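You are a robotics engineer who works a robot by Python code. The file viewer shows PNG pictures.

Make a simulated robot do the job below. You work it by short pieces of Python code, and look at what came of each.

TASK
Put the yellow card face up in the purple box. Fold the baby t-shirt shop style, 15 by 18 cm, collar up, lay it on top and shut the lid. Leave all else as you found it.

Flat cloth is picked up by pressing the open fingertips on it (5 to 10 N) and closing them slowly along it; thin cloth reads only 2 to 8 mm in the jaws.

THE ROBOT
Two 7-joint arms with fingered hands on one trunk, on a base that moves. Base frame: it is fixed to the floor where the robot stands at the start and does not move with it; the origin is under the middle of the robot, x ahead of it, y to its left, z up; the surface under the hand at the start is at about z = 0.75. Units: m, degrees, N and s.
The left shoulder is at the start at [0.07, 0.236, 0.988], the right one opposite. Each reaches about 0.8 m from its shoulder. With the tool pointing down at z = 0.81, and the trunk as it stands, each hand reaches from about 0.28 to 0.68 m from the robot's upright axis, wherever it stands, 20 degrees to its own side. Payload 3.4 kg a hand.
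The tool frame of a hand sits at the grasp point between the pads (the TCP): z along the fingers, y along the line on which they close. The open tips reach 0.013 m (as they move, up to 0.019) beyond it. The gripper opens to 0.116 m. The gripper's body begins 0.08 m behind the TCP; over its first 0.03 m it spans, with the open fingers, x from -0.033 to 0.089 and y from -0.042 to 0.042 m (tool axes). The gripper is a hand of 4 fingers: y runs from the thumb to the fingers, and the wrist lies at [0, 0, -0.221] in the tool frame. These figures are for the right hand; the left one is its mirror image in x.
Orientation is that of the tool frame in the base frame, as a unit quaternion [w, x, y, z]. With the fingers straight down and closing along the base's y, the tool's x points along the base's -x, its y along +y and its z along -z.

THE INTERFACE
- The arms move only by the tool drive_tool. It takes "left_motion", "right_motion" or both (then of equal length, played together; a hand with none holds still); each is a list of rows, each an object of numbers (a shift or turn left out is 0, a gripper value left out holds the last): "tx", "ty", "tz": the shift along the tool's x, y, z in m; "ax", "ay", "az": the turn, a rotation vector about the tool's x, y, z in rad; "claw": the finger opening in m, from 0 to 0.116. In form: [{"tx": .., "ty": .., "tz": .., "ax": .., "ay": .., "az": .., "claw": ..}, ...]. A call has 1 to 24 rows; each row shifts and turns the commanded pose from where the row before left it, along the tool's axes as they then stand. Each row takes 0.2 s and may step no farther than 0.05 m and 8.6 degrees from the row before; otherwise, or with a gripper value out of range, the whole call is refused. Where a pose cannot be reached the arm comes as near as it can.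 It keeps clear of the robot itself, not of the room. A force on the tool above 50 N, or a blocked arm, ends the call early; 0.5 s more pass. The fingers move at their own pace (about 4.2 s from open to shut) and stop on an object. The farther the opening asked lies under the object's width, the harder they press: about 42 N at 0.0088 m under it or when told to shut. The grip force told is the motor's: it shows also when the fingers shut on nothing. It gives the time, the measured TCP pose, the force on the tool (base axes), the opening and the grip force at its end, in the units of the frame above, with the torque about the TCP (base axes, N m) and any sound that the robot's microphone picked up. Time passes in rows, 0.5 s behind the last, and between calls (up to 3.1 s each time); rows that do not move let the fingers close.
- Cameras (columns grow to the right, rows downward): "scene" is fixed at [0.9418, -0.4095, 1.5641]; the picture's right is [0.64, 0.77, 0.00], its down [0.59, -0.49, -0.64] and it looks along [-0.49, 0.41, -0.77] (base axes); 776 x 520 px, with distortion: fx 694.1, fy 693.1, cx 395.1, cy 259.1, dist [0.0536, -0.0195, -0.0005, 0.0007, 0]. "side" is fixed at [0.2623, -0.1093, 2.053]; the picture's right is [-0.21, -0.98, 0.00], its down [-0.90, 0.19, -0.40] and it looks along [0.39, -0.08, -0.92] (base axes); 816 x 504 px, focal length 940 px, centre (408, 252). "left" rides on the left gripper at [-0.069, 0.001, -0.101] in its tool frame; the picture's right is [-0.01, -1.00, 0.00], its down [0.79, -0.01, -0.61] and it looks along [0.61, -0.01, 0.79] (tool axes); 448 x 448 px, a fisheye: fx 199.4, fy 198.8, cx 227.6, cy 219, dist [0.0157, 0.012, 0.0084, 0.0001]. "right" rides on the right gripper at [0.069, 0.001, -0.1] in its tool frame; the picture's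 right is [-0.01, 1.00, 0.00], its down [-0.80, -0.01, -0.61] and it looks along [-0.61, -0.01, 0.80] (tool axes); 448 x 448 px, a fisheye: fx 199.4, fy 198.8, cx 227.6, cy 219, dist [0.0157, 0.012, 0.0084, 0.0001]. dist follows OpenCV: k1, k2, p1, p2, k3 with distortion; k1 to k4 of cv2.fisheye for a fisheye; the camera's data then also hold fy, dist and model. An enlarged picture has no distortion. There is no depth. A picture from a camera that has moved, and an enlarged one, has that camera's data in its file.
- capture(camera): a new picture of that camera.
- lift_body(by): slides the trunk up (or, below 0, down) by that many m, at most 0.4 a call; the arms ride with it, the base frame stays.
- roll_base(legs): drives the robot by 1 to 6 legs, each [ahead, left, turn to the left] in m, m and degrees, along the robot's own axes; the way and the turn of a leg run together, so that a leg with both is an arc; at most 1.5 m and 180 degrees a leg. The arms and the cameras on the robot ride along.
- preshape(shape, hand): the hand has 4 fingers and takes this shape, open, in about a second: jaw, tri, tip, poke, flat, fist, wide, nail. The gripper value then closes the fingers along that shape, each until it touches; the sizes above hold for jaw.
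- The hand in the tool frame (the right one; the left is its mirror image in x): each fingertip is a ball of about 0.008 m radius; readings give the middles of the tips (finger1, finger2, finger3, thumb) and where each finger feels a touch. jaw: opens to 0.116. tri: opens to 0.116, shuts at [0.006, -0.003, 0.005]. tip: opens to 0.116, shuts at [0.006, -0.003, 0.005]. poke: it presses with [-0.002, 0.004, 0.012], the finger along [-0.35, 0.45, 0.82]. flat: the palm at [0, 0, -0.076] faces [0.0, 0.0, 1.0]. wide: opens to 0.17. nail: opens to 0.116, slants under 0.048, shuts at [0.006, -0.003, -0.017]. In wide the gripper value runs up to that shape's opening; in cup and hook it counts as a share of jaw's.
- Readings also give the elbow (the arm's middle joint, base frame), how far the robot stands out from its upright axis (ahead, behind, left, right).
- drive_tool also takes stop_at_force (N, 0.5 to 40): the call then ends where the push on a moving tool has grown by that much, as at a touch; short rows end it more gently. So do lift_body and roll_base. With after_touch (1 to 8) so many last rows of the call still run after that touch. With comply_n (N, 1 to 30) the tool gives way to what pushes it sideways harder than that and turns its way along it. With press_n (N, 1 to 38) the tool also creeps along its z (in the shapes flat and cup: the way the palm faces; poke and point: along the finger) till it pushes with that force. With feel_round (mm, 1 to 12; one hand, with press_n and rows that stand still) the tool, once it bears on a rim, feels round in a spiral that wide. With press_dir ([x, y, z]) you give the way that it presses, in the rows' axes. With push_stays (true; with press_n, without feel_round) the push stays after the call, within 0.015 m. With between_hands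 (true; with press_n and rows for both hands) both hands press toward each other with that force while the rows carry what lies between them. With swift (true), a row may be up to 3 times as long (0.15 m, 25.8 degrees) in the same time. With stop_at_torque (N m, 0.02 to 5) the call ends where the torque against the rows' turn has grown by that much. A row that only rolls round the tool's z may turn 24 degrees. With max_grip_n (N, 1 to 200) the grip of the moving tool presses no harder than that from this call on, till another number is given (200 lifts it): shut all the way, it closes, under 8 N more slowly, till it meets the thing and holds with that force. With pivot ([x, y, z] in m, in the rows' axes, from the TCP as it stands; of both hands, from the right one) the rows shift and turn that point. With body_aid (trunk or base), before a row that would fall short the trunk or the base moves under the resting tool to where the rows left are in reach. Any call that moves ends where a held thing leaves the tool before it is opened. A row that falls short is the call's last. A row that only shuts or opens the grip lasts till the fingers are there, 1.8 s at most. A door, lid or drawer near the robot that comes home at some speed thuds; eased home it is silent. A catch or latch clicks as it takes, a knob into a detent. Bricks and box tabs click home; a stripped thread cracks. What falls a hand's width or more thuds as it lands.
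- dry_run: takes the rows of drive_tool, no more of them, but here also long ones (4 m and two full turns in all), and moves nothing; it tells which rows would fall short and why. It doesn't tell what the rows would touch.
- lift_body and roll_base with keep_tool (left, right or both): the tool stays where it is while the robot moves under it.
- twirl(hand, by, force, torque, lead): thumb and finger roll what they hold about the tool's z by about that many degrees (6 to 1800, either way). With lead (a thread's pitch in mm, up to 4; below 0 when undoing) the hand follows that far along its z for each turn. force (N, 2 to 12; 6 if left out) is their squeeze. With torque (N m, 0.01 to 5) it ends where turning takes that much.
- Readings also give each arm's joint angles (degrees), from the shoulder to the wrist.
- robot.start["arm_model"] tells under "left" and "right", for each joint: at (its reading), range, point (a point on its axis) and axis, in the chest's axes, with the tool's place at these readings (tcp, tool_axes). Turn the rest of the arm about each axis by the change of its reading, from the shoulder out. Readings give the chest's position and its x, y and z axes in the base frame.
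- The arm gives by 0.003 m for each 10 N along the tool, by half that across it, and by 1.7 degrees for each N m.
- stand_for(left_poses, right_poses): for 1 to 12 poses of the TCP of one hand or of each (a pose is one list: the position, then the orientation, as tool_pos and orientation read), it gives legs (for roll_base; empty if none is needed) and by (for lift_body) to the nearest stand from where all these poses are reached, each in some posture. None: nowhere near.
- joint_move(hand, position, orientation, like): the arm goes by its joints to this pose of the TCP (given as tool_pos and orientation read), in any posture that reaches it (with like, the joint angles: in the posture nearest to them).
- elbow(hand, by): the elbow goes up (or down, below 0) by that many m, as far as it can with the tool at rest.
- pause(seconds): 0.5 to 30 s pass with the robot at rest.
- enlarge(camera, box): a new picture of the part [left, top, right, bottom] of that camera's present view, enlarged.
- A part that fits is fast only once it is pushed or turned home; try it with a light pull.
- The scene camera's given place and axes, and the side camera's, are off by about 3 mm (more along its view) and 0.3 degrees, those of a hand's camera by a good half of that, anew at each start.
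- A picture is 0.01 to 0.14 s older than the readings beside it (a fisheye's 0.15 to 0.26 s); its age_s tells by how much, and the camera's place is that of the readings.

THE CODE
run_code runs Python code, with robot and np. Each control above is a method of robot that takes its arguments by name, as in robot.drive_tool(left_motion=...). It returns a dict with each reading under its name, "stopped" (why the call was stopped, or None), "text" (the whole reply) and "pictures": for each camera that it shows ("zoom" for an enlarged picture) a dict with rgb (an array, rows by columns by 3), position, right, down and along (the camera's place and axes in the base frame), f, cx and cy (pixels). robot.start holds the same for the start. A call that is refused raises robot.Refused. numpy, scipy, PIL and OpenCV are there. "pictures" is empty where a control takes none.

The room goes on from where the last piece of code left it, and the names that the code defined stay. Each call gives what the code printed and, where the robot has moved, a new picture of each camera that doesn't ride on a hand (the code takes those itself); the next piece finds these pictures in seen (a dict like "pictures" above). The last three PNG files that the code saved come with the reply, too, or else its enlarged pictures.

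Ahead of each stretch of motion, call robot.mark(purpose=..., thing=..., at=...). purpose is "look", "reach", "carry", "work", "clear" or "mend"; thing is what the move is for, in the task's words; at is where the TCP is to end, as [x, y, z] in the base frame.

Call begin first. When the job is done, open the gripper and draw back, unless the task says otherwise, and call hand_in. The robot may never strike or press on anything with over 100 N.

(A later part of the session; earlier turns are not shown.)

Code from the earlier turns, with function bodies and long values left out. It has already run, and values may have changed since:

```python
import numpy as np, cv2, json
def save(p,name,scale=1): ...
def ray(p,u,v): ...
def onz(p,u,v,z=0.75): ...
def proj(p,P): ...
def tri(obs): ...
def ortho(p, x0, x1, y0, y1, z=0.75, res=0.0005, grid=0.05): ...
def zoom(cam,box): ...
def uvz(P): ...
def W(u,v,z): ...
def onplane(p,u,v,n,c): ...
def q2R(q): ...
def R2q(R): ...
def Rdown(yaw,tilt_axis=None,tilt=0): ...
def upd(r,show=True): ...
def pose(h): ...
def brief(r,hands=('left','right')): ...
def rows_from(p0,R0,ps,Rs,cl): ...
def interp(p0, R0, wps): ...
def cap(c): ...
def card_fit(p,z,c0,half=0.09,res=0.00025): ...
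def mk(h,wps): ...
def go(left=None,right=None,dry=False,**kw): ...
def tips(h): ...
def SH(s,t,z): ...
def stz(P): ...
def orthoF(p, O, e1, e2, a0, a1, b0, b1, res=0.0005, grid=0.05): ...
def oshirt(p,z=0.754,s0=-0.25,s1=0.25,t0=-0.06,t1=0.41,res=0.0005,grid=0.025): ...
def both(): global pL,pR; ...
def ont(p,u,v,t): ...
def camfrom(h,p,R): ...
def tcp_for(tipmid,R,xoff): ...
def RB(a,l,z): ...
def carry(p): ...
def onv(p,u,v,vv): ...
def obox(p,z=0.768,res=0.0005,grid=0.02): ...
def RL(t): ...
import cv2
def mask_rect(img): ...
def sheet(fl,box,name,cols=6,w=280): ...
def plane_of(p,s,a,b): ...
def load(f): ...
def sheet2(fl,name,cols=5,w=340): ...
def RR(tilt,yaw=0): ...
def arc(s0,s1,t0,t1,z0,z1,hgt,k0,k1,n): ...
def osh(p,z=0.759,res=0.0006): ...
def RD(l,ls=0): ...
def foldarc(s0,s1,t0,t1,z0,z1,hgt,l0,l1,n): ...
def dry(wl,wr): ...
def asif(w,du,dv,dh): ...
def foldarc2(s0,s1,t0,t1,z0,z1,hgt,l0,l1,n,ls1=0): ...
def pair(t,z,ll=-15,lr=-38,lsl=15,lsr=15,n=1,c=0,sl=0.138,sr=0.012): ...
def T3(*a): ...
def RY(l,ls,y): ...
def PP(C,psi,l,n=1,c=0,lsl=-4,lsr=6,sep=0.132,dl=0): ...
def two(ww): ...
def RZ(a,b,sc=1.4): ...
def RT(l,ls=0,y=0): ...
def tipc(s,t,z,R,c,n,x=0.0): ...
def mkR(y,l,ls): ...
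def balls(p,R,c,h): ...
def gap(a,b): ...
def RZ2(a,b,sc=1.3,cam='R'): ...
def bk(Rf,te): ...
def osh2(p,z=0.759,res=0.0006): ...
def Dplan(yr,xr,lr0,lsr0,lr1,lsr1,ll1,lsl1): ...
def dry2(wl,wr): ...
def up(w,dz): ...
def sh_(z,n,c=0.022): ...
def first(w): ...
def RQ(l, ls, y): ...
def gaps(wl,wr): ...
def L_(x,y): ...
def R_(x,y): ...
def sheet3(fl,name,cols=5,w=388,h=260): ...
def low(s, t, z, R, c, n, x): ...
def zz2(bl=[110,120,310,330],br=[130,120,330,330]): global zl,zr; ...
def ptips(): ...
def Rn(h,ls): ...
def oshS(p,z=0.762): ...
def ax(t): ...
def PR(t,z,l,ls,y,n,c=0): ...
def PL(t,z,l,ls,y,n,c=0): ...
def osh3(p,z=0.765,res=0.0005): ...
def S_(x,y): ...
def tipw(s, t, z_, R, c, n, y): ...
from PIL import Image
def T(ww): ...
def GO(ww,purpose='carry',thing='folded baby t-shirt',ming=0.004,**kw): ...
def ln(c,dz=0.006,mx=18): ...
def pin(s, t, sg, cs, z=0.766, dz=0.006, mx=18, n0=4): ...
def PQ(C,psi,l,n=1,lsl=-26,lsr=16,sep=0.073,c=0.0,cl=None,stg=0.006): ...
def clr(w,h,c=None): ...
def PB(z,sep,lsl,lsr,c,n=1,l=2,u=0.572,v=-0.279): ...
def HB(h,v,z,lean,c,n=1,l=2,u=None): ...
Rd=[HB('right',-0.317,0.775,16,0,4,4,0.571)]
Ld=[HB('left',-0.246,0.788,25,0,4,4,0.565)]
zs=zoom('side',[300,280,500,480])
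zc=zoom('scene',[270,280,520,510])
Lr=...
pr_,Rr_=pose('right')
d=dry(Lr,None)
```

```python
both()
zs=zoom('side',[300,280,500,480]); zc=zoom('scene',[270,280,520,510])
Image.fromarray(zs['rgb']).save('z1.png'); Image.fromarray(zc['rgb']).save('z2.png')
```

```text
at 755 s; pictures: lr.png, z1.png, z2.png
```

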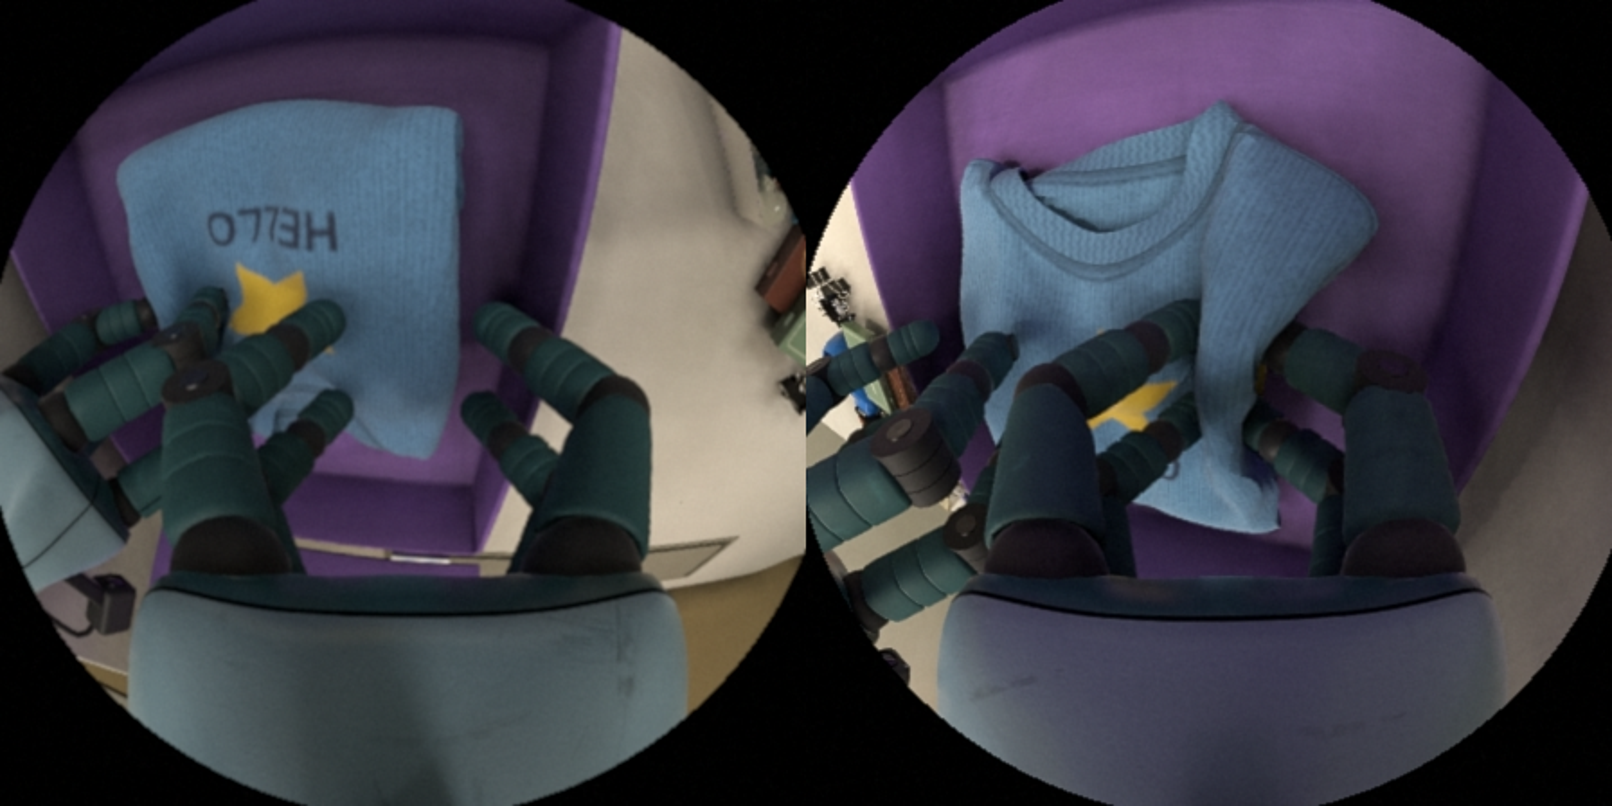

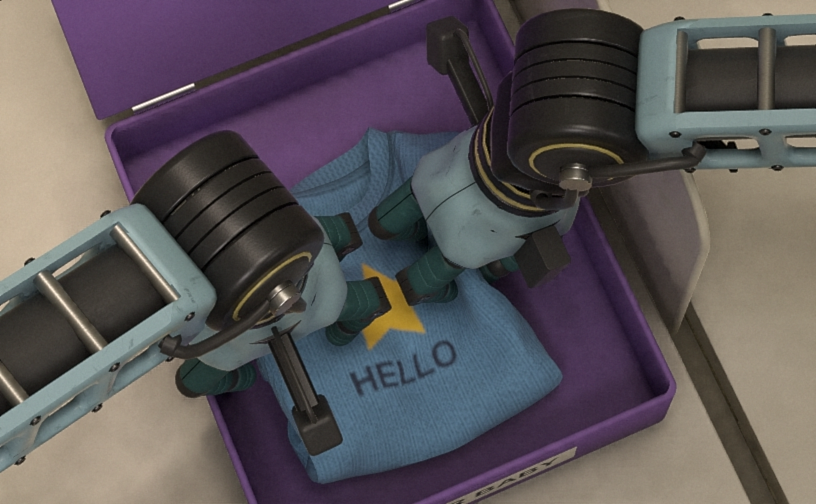

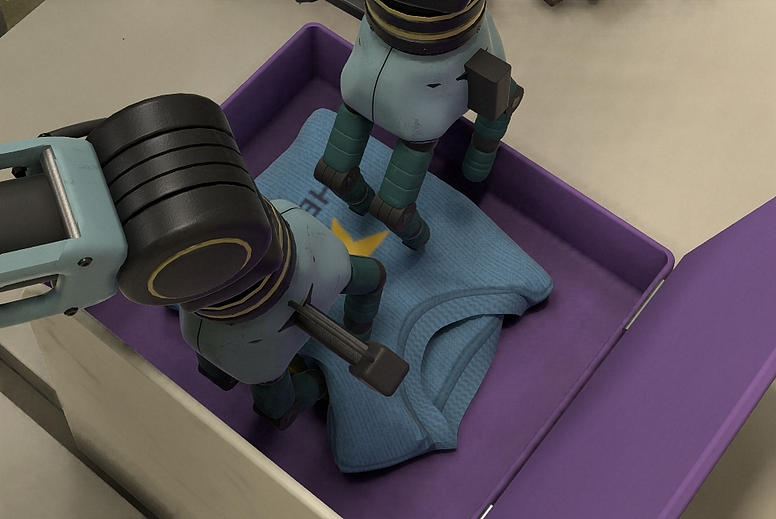

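```python
Lw=[HB('left',-0.215,0.85,6,0.041,2,3,0.563),HB('left',-0.16,0.91,12,0.041,3,3,0.55),HB('left',-0.08,0.94,12,0.041,5,3,0.53)]
Rw=[HB('right',-0.317,0.776,16,0.0,3,4,0.571)]+[HB('right',v,z,le,c,1,3,0.571) for v,z,le,c in[(-0.318,0.778,14,0.017),(-0.3195,0.783,11,0.021),(-0.322,0.789,8,0.025),(-0.326,0.794,5,0.029),(-0.331,0.798,3,0.033),(-0.337,0.801,1,0.037),(-0.341,0.803,0,0.040)]]
print([clr(a,'right') for a in Rw]); print(gaps(Lw,Rw)); d=dry(Lw,Rw); print(d)
robot.mark(purpose='clear',thing='folded baby t-shirt',at=[float(x) for x in Rw[-1][0]])
if d.strip()=='every row is in reach': r=go(left=Lw,right=Rw)
print(tips('left'),tips('right'))
```

```text
[(0.011, 0.012), (0.006, 0.017), (0.005, 0.026), (0.006, 0.033), (0.009, 0.03), (0.009, 0.025), (0.005, 0.019), (0.004, 0.014)]
[0.02, 0.028, 0.053, 0.073, 0.09, 0.1, 0.111, 0.127, 0.143, 0.16]
every row is in reach
t 757.7 stopped None | clock: 757.7
  left p [0.5349, 0.0292, 0.9439] uvz [ 0.53   -0.078   0.9439] F [-0.2, -0.3, -1.3] w 0.041 g 0.0 q [105.3, 56.9, -103.5, 117.7, -79.3, 73.5, 148.7] elb [0.3341 0.2127 1.181 ]
  right p [0.6275, -0.2193, 0.8089] uvz [ 0.5712 -0.34    0.8089] F [0.1, 1.2, -0.1] w 0.0389 g 0.1 q [84.6, 33.6, -102.9, 98.7, -99.9, 73.6, -23.1] elb [ 0.4177 -0.6003  1.113 ]
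   left joints allow a turn about the tool's z of: [320.0, -20.0]
   right joints allow a turn about the tool's z of: [200.0, -150.0]
[array([ 0.5108, -0.1067,  0.9443]), array([ 0.5502, -0.1061,  0.9455]), array([ 0.5485, -0.0516,  0.9343]), array([ 0.5118, -0.0504,  0.9329])] [array([ 0.5914, -0.3672,  0.8037]), array([ 0.5532, -0.3689,  0.8035]), array([ 0.5513, -0.3124,  0.8036]), array([ 0.5897, -0.3118,  0.8048])]
at 758 s; pictures: scene, side
```

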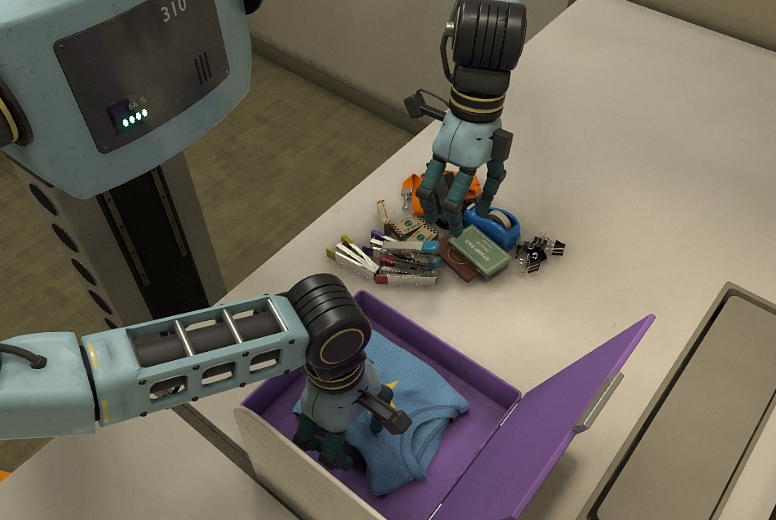

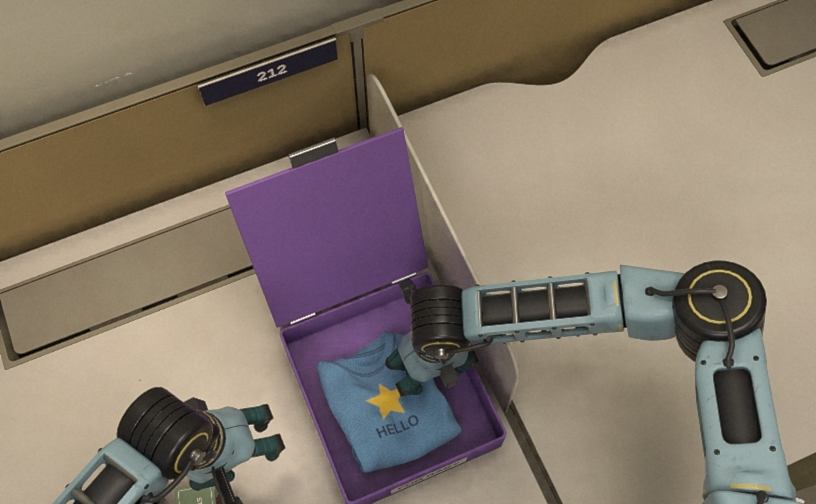

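```python
both()
zs=zoom('side',[300,280,500,480]); zc=zoom('scene',[270,280,520,510])
Image.fromarray(zs['rgb']).save('z1.png'); Image.fromarray(zc['rgb']).save('z2.png')
```

```text
at 758 s; pictures: lr.png, z1.png, z2.png
```

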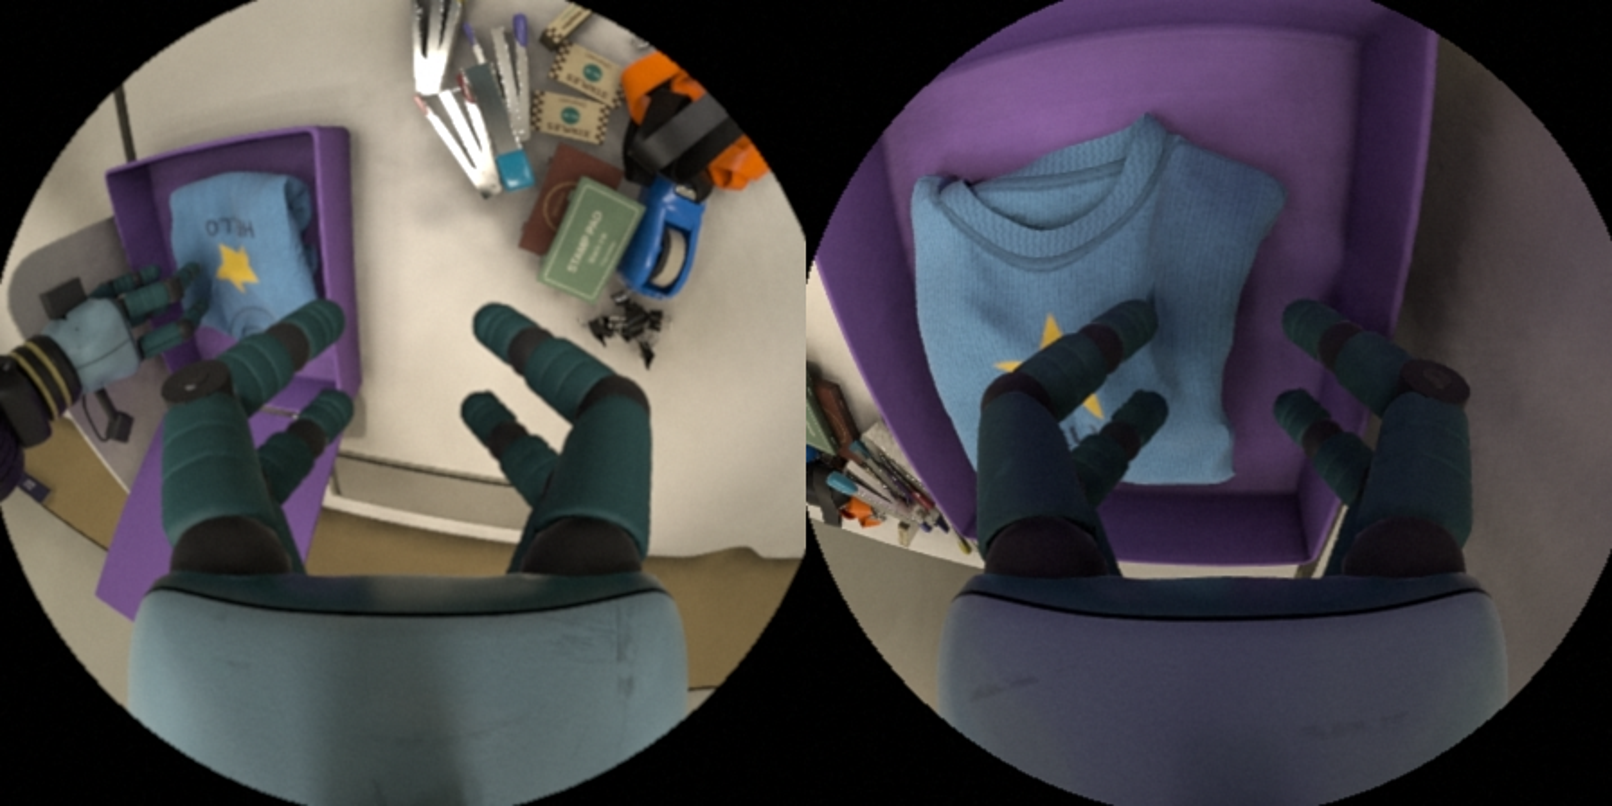

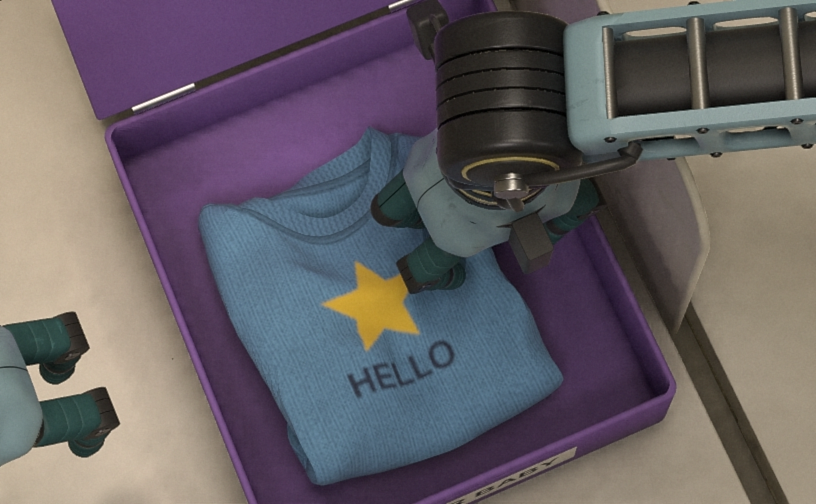

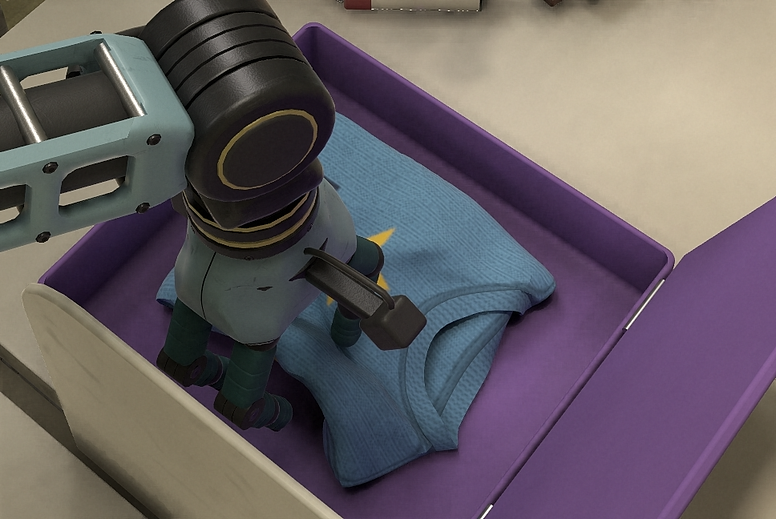

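```python
pr=cap('right'); pl=cap('left')
zr=zoom('right',[50,50,290,290]); zl=zoom('left',[70,70,200,210])
save(np.hstack([zl['rgb'],zr['rgb']]),'zz.png',1.8)
a=obox(zs,0.768); b=obox(pr,0.768)
save(np.hstack([a,b]),'o.png',1.4)
```

```text
at 758 s; pictures: zz.png, o.png
```

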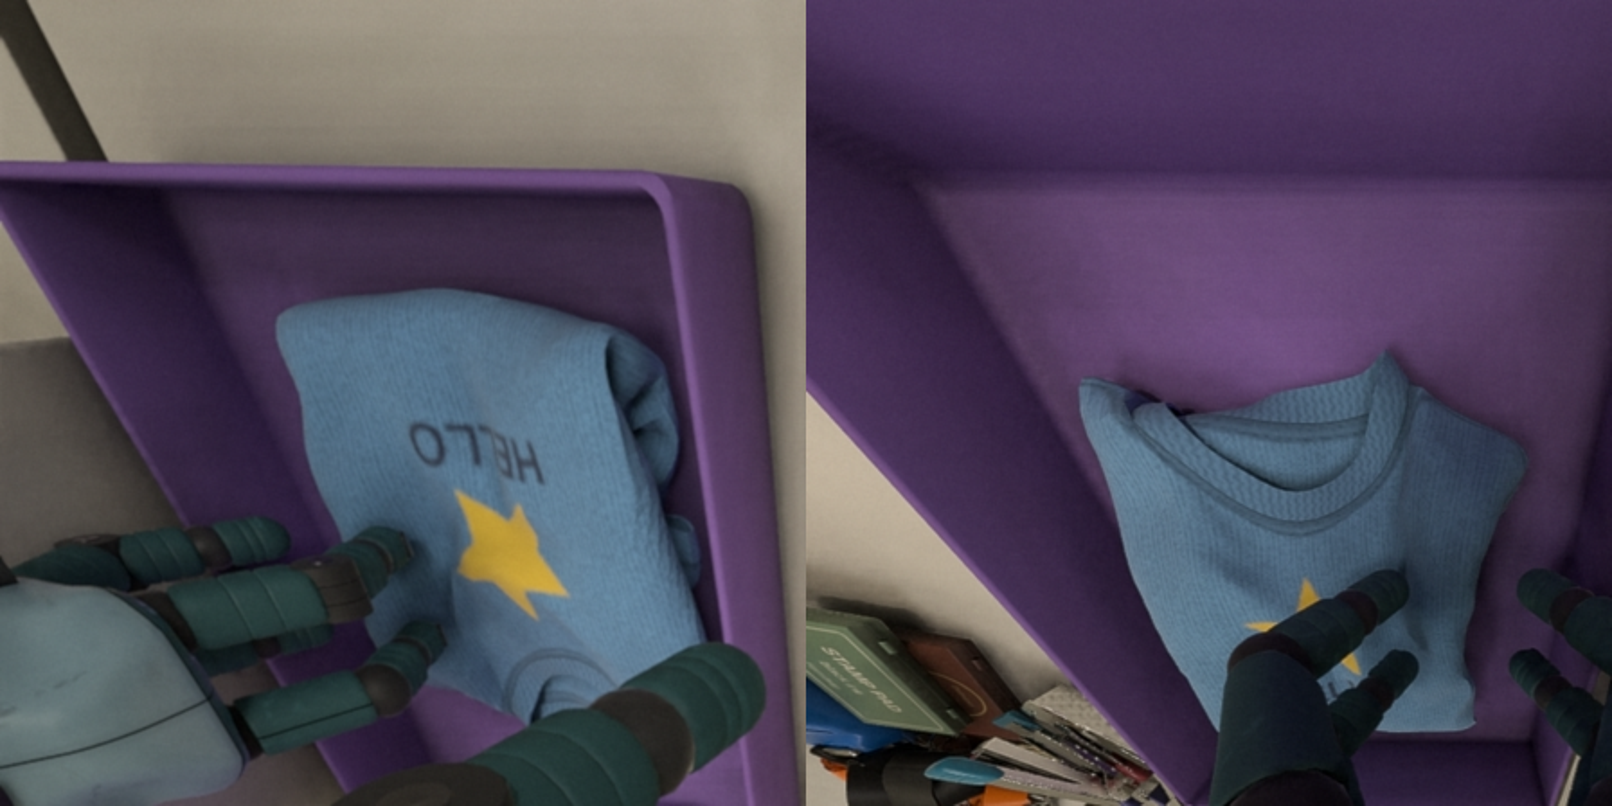

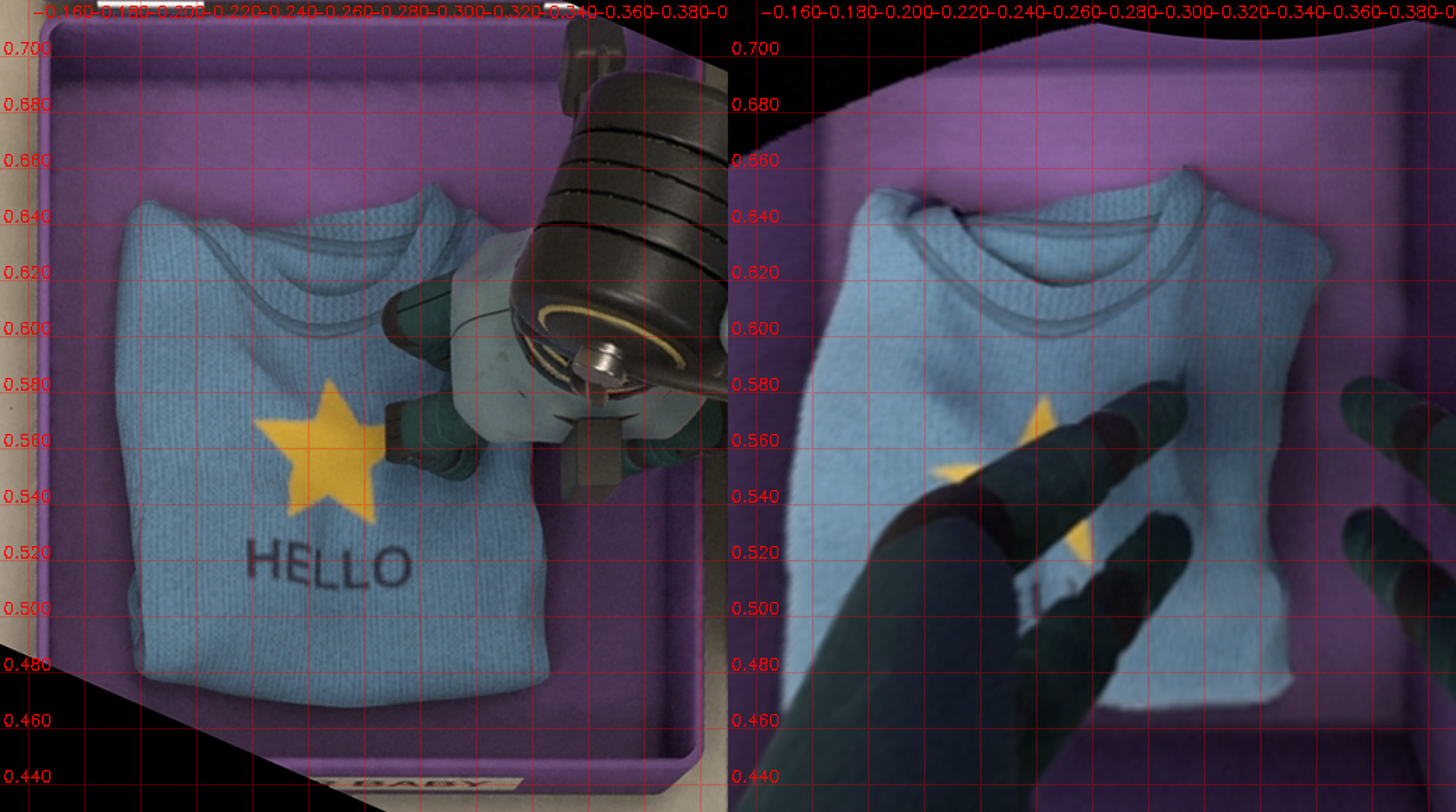

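```python
P_={}
for nm,obs in dict(Rsh=[R_(1527,465),(zc,343,484)],Lsh=[R_(1082,383),(zc,555,285),(zs,203,209)],tip=[R_(1388,351),(zc,456,449),(zs,373,127)],foldR=[R_(1474,724),(zs,562,378),L_(278,318),(zc,158,300)],foldL=[(zs,315,480),L_(606,332)],star=[R_(1307,578),(zs,359,262),L_(536,618)],starL=[(zs,322,305),L_(568,596),(zc,394,228)],starBL=[(zs,370,350),L_(520,503)],starBR=[(zs,420,332),L_(457,490),R_(1357,672)],waistR=[R_(1478,580),(zc,300,385)]).items():
    X,e=tri(obs); P_[nm]=X; print(nm,uvz(X),e)
print(np.linalg.norm((P_['Rsh']-P_['Lsh'])[:2]),np.linalg.norm((P_['foldR']-P_['foldL'])[:2]))
```

```text
Rsh [ 0.6301 -0.3648  0.7729] [0.002, 0.002]
Lsh [ 0.6501 -0.1999  0.7645] [0.0018, 0.0002, 0.002]
tip [ 0.6614 -0.3089  0.7523] [0.0034, 0.0026, 0.0026]
foldR [ 0.4815 -0.3479  0.7707] [0.0034, 0.004, 0.0011, 0.0035]
foldL [ 0.4778 -0.1997  0.7991] [0.0019, 0.0019]
star [ 0.5827 -0.2698  0.7814] [0.0016, 0.0033, 0.0025]
starL [ 0.5655 -0.2407  0.7944] [0.0036, 0.0025, 0.002]
starBL [ 0.5315 -0.253   0.7934] [0.002, 0.002]
starBR [ 0.5318 -0.2844  0.7844] [0.0025, 0.0021, 0.0011]
waistR [ 0.5909 -0.3467  0.802 ] [0.0012, 0.0012]
0.16614070757444518 0.14820812063783945
at 758 s; pictures: none, as the robot has not moved
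```

```python
for nm,o2,os_ in[('Lsh',[R_(1082,383),(zc,555,285)],(203,209)),('tip',[R_(1388,351),(zc,456,449)],(373,127)),('foldR',[R_(1474,724),(zc,158,300)],(562,378))]:
    X,e=tri(o2); print(nm,uvz(X),e,'side at that z',uvz(onz(zs,*os_,X[2])))
out=[]
for x,y,z_ in[(203,209,.766),(199,225,.772),(212,280,.785),(232,330,.79),(262,385,.79),(287,425,.775),(290,452,.765),(315,482,.785),(360,478,.785),(440,455,.78),(500,420,.775),(560,385,.771),(562,372,.771),(540,330,.775),(520,290,.79),(373,127,.757),(300,185,.76)]:
    out.append(uvz(onz(zs,x,y,z_))[:2])
print(np.array(out).round(3))
zc2=zoom('scene',[350,420,450,500]); zr2=zoom('right',[190,60,290,200])
Image.fromarray(zc2['rgb']).save('z1.png'); save(zr2['rgb'],'z2.png',1.6)
```

```text
Lsh [ 0.6513 -0.2016  0.7676] [0.0003, 0.0003] side at that z [ 0.6471 -0.2003  0.7676]
tip [ 0.6628 -0.3113  0.7617] [0.0019, 0.0019] side at that z [ 0.6556 -0.3078  0.7617]
foldR [ 0.4893 -0.3503  0.7801] [0.0003, 0.0003] side at that z [ 0.4768 -0.3436  0.7801]
[[ 0.648 -0.2  ]
 [ 0.638 -0.195]
 [ 0.602 -0.19 ]
 [ 0.57  -0.189]
 [ 0.536 -0.193]
 [ 0.514 -0.198]
 [ 0.502 -0.194]
 [ 0.478 -0.199]
 [ 0.47  -0.222]
 [ 0.465 -0.266]
 [ 0.47  -0.304]
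 [ 0.476 -0.342]
 [ 0.482 -0.346]
 [ 0.507 -0.344]
 [ 0.528 -0.341]
 [ 0.657 -0.308]
 [ 0.641 -0.256]]
at 758 s; pictures: z1.png, z2.png
```

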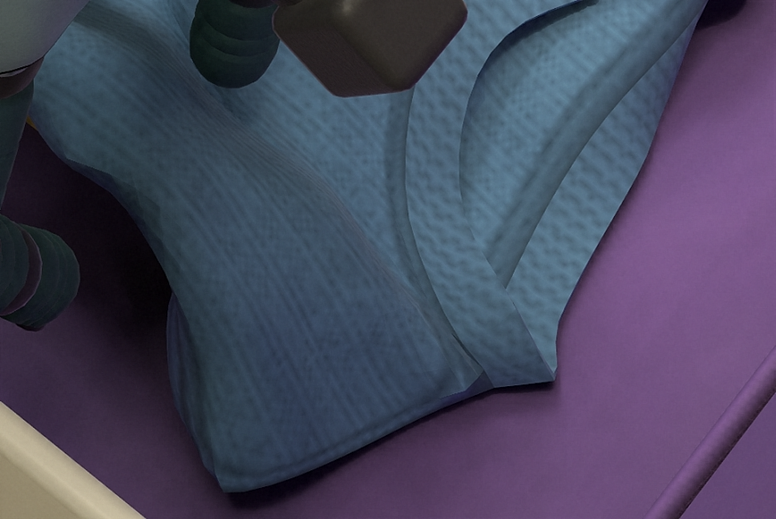

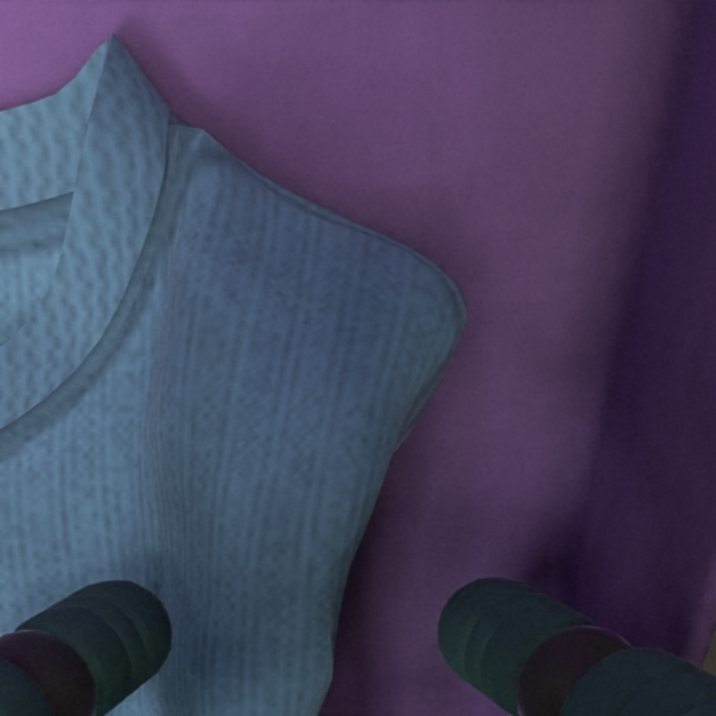

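```python
print(cv2.minAreaRect(np.array(out+[np.array([0.624,-0.361])],np.float32)*100))
Rw=[HB('right',-0.340,0.83,-2,0.036,2,5,0.580),HB('right',-0.339,0.835,-5,0.0,4,9,0.615),HB('right',-0.339,0.825,-8,0.0,4,12,0.638),HB('right',-0.339,0.800,-8,0.0,2,12,0.640)]
Rx=[HB('right',-0.339,0.771,-8,0.0,3,12,0.640),HB('right',-0.315,0.771,-8,0.0,3,12,0.640)]
print([clr(a,'right',c) for a,c in zip(Rw+Rx,(0.04,0.016,0,0,0,0))]); d=dry(None,Rw+Rx); print(d)
robot.mark(purpose='work',thing='baby t-shirt: tuck in the shoulder',at=[float(x) for x in Rx[-1][0]])
if d.strip()=='every row is in reach': r=go(right=Rw)
print(tips('right'))
```

```text
((56.29656219482422, -27.009157180786133), (16.83081817626953, 19.525400161743164), 84.10091400146484)
[(0.02, 0.017), (0.033, 0.028), (0.034, 0.035), (0.02, 0.035), (0.005, 0.035), (0.028, 0.059)]
every row is in reach
t 760.7 stopped None | clock: 760.7
  right p [0.6939, -0.2033, 0.8055] uvz [ 0.6394 -0.3376  0.8055] F [-0.1, 0.5, 0.0] w 0.0 g 2.6 q [85.4, 23.2, -105.3, 85.0, -107.9, 74.9, -22.4] elb [ 0.4363 -0.5541  1.113 ]
   right joints allow a turn about the tool's z of: [200.0, -150.0]
[array([ 0.6585, -0.3439,  0.806 ]), array([ 0.622 , -0.3454,  0.7996]), array([ 0.6222, -0.333 ,  0.7958]), array([ 0.6585, -0.3315,  0.8051])]
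at 761 s; pictures: scene, side
```

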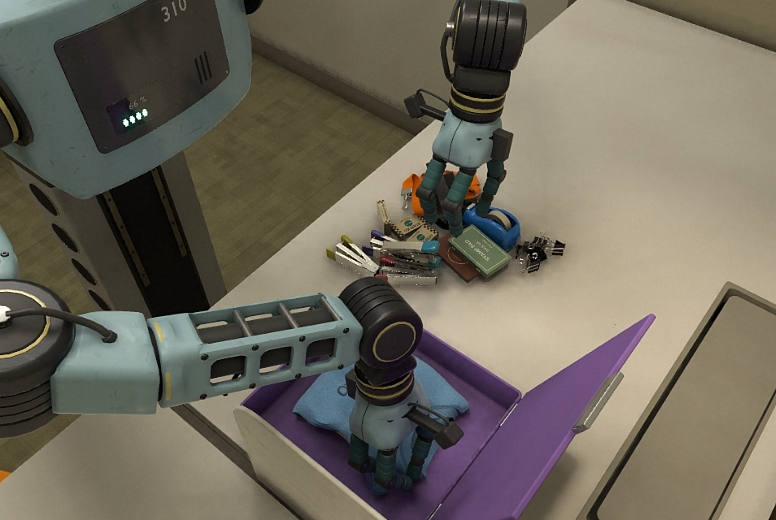

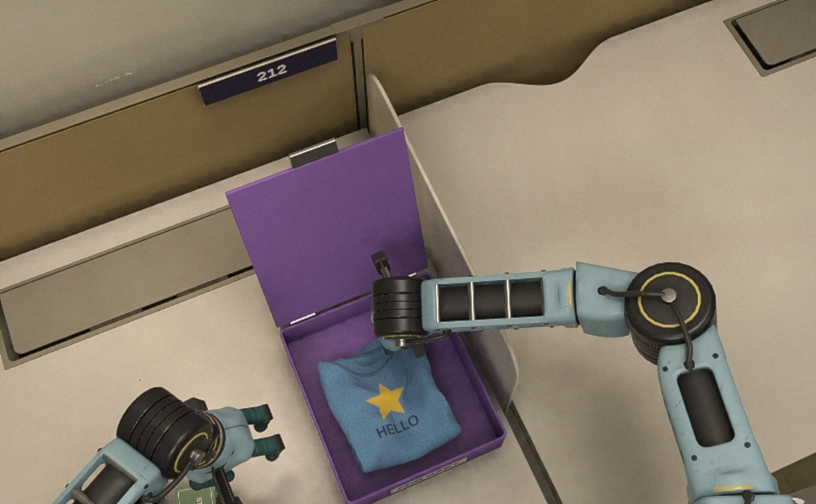

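```python
both()
zs=zoom('side',[300,280,500,480]); zc=zoom('scene',[270,280,520,510])
Image.fromarray(zs['rgb']).save('z1.png'); Image.fromarray(zc['rgb']).save('z2.png')
```

```text
at 761 s; pictures: lr.png, z1.png, z2.png
```

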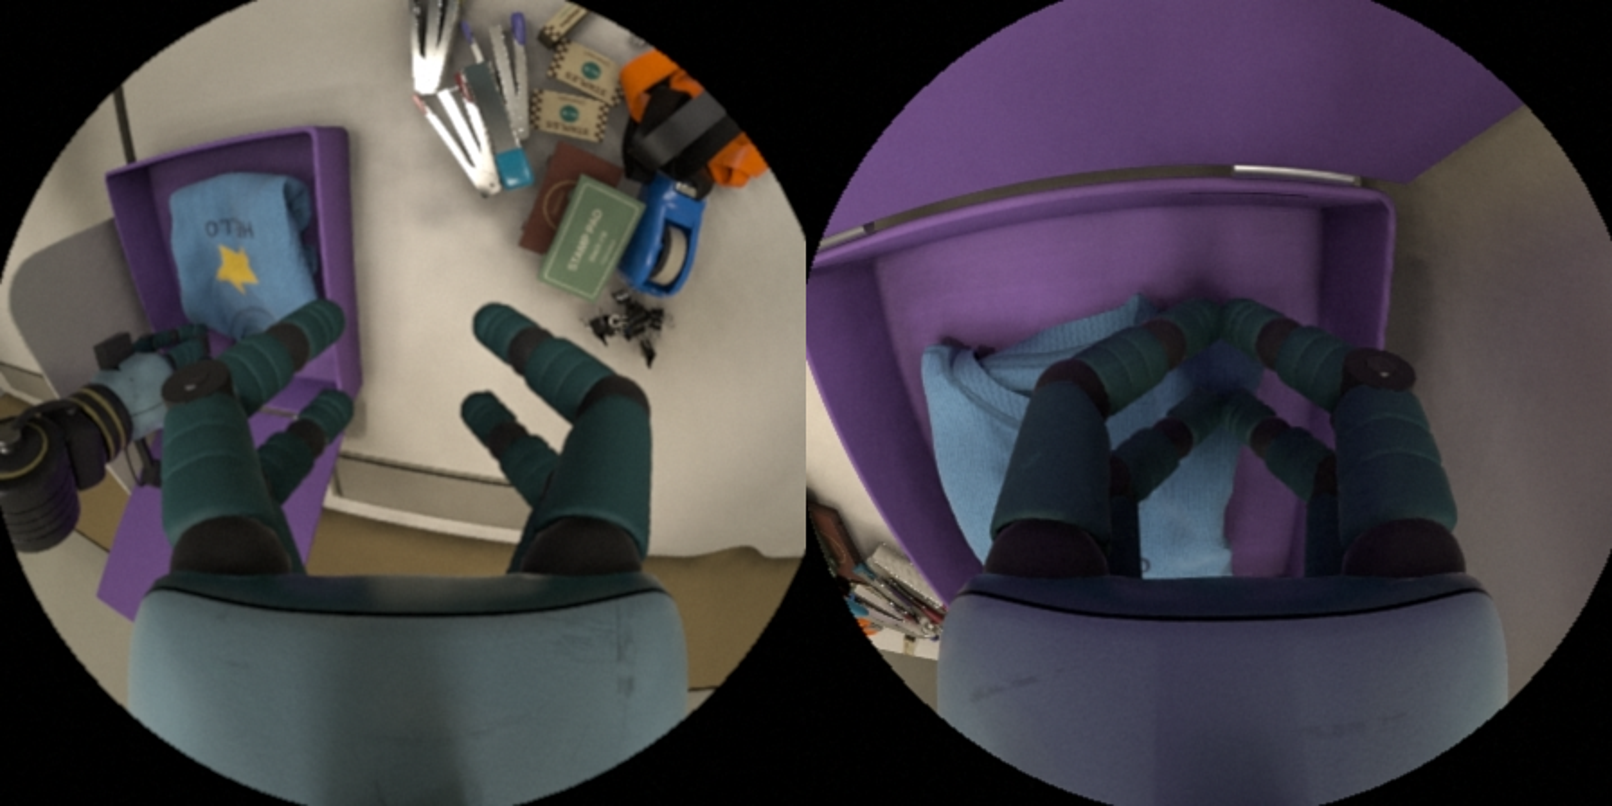

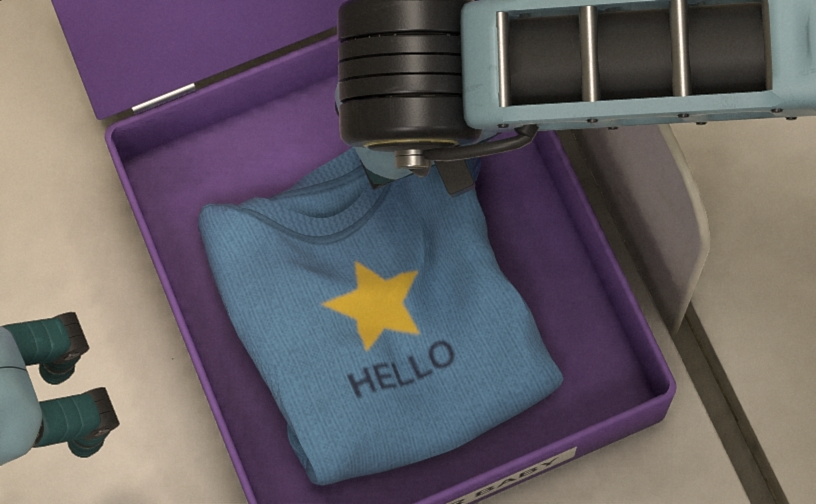

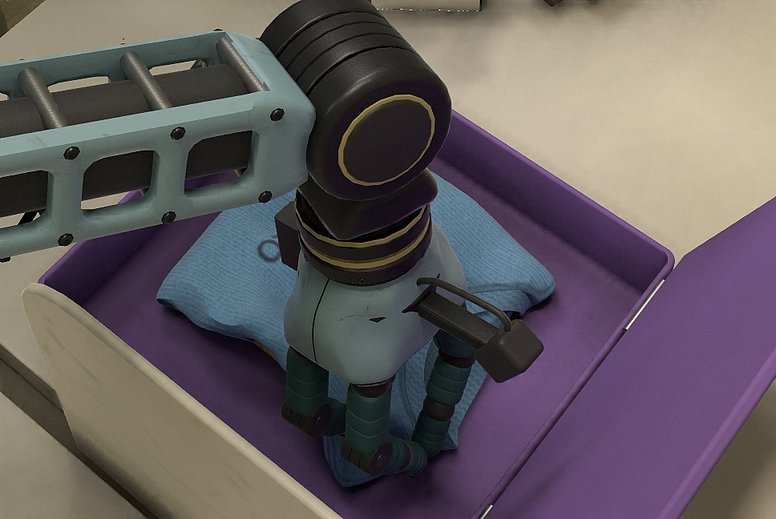

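```python
r=go(right=[HB('right',-0.339,0.776,-8,0.0,3,12,0.640)])
Rx=[HB('right',-0.339,0.773,-8,0.0,1,12,0.640),HB('right',-0.339,0.773,-8,0.0,2,12,0.640),HB('right',-0.317,0.773,-8,0.0,5,12,0.640)]
if r['stopped'] is None: r=go(right=Rx,press_n=4)
print(tips('right'))
```

```text
t 761.9 stopped None | clock: 761.9
  right p [0.6939, -0.2027, 0.7816] uvz [ 0.6396 -0.337   0.7816] F [-0.3, 0.3, -0.6] w 0.0 g 24.7 q [82.9, 21.9, -106.4, 82.6, -109.5, 72.6, -22.2] elb [ 0.4363 -0.549   1.102 ]
   right joints allow a turn about the tool's z of: [200.0, -150.0]
t 764.0 stopped None | clock: 764.0
  right p [0.6917, -0.1831, 0.7741] uvz [ 0.6413 -0.3173  0.7741] F [1.7, -1.5, 4.3] w 0.0 g 25.3 q [81.6, 17.7, -106.2, 78.4, -109.5, 72.7, -22.0] elb [ 0.4405 -0.5284  1.095 ]
   right joints allow a turn about the tool's z of: [220.0, -150.0]
[array([ 0.6609, -0.3228,  0.7745]), array([ 0.6235, -0.3239,  0.767 ]), array([ 0.6237, -0.3162,  0.7652]), array([ 0.66  , -0.3134,  0.7739])]
at 764 s; pictures: scene, side
```

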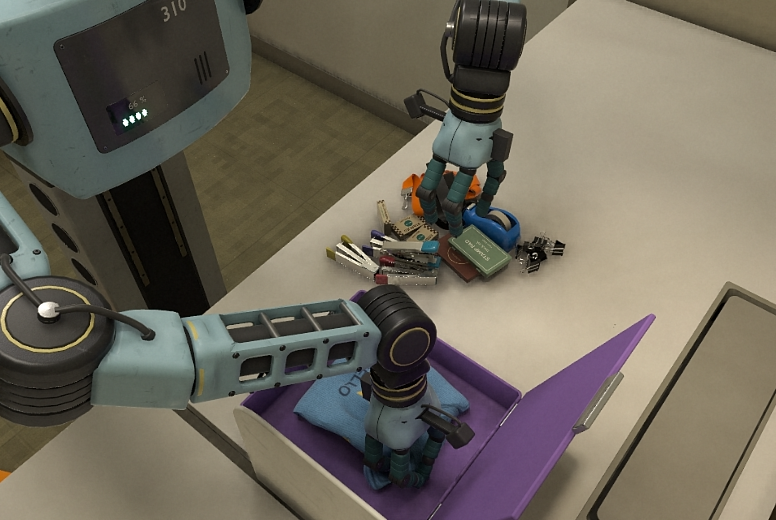

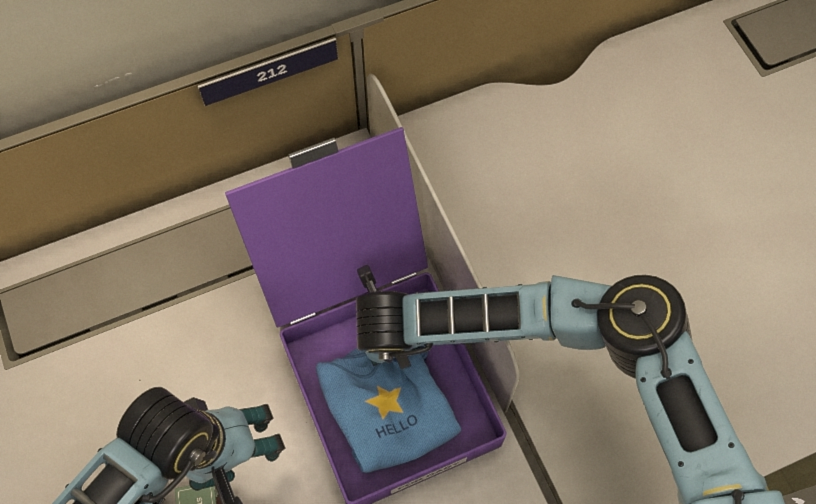

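```python
def look():
    global zs,zc
    both(); zs=zoom('side',[300,280,500,480]); zc=zoom('scene',[270,280,520,510])
    Image.fromarray(zs['rgb']).save('z1.png'); Image.fromarray(zc['rgb']).save('z2.png')
look()
```

```text
at 764 s; pictures: lr.png, z1.png, z2.png
```

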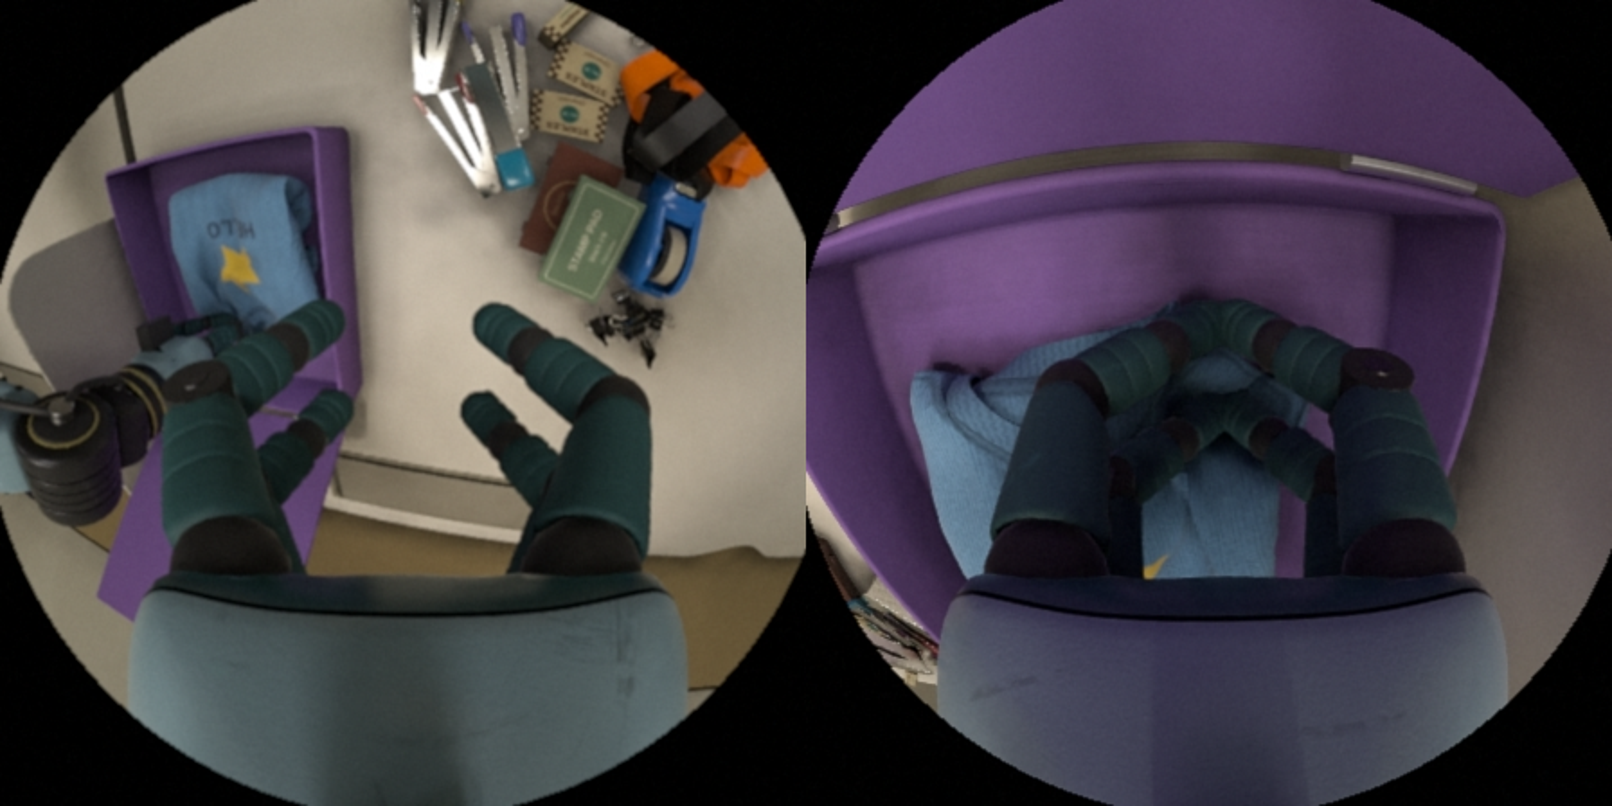

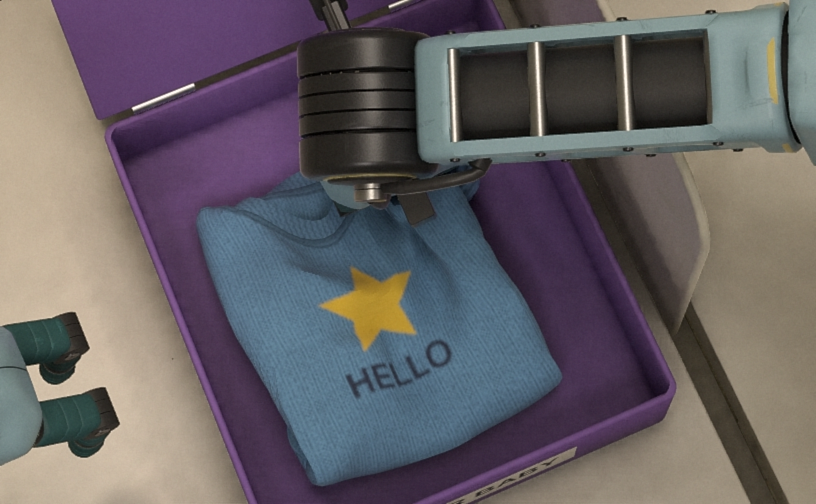

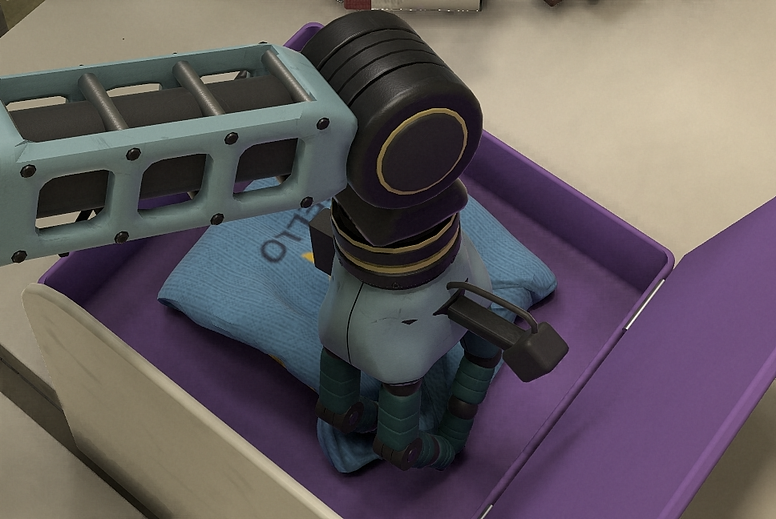

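```python
CMD={}
Rx=[HB('right',-0.319,0.779,-8,0.0,2,12,0.641),HB('right',-0.322,0.815,-8,0.0,3,12,0.641)]
r=go(right=Rx)
```

```text
t 765.6 stopped None | clock: 765.6
  right p [0.69, -0.1865, 0.8182] uvz [ 0.639  -0.3203  0.8182] F [0.7, 0.6, -0.7] w 0.0 g 3.4 q [86.0, 21.0, -103.9, 84.5, -107.2, 76.6, -21.5] elb [ 0.4395 -0.5435  1.117 ]
   right joints allow a turn about the tool's z of: [200.0, -150.0]
at 766 s; pictures: scene, side
```

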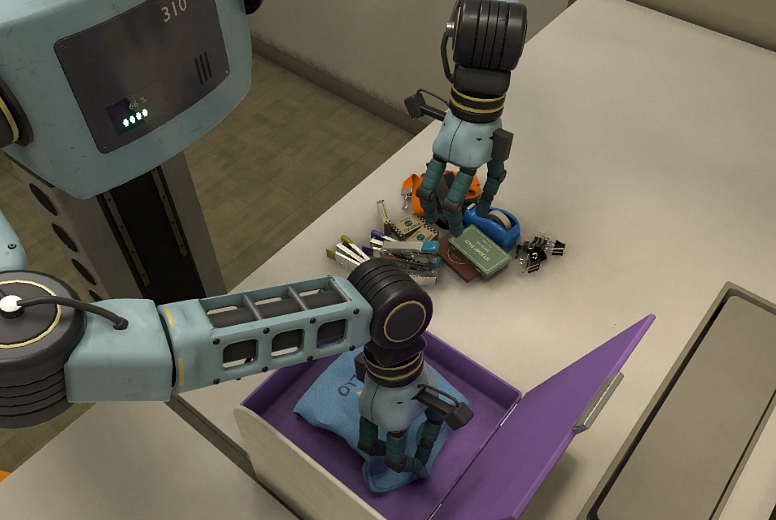

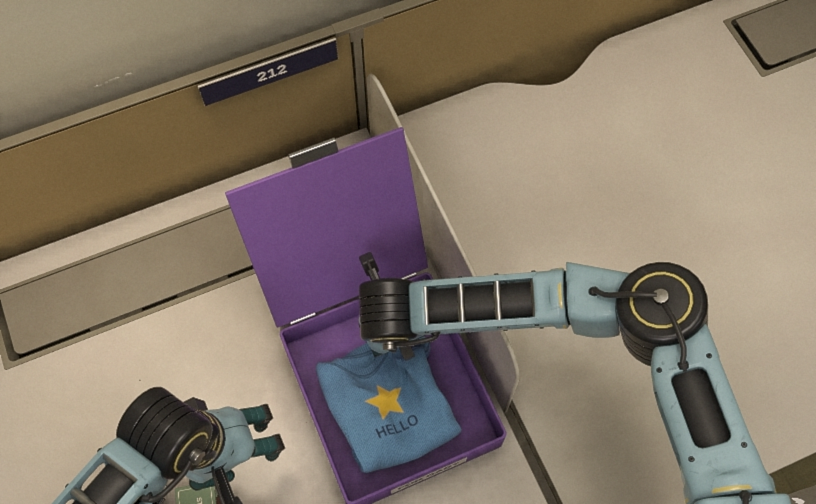

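```python
look()
```

```text
at 766 s; pictures: lr.png, z1.png, z2.png
```

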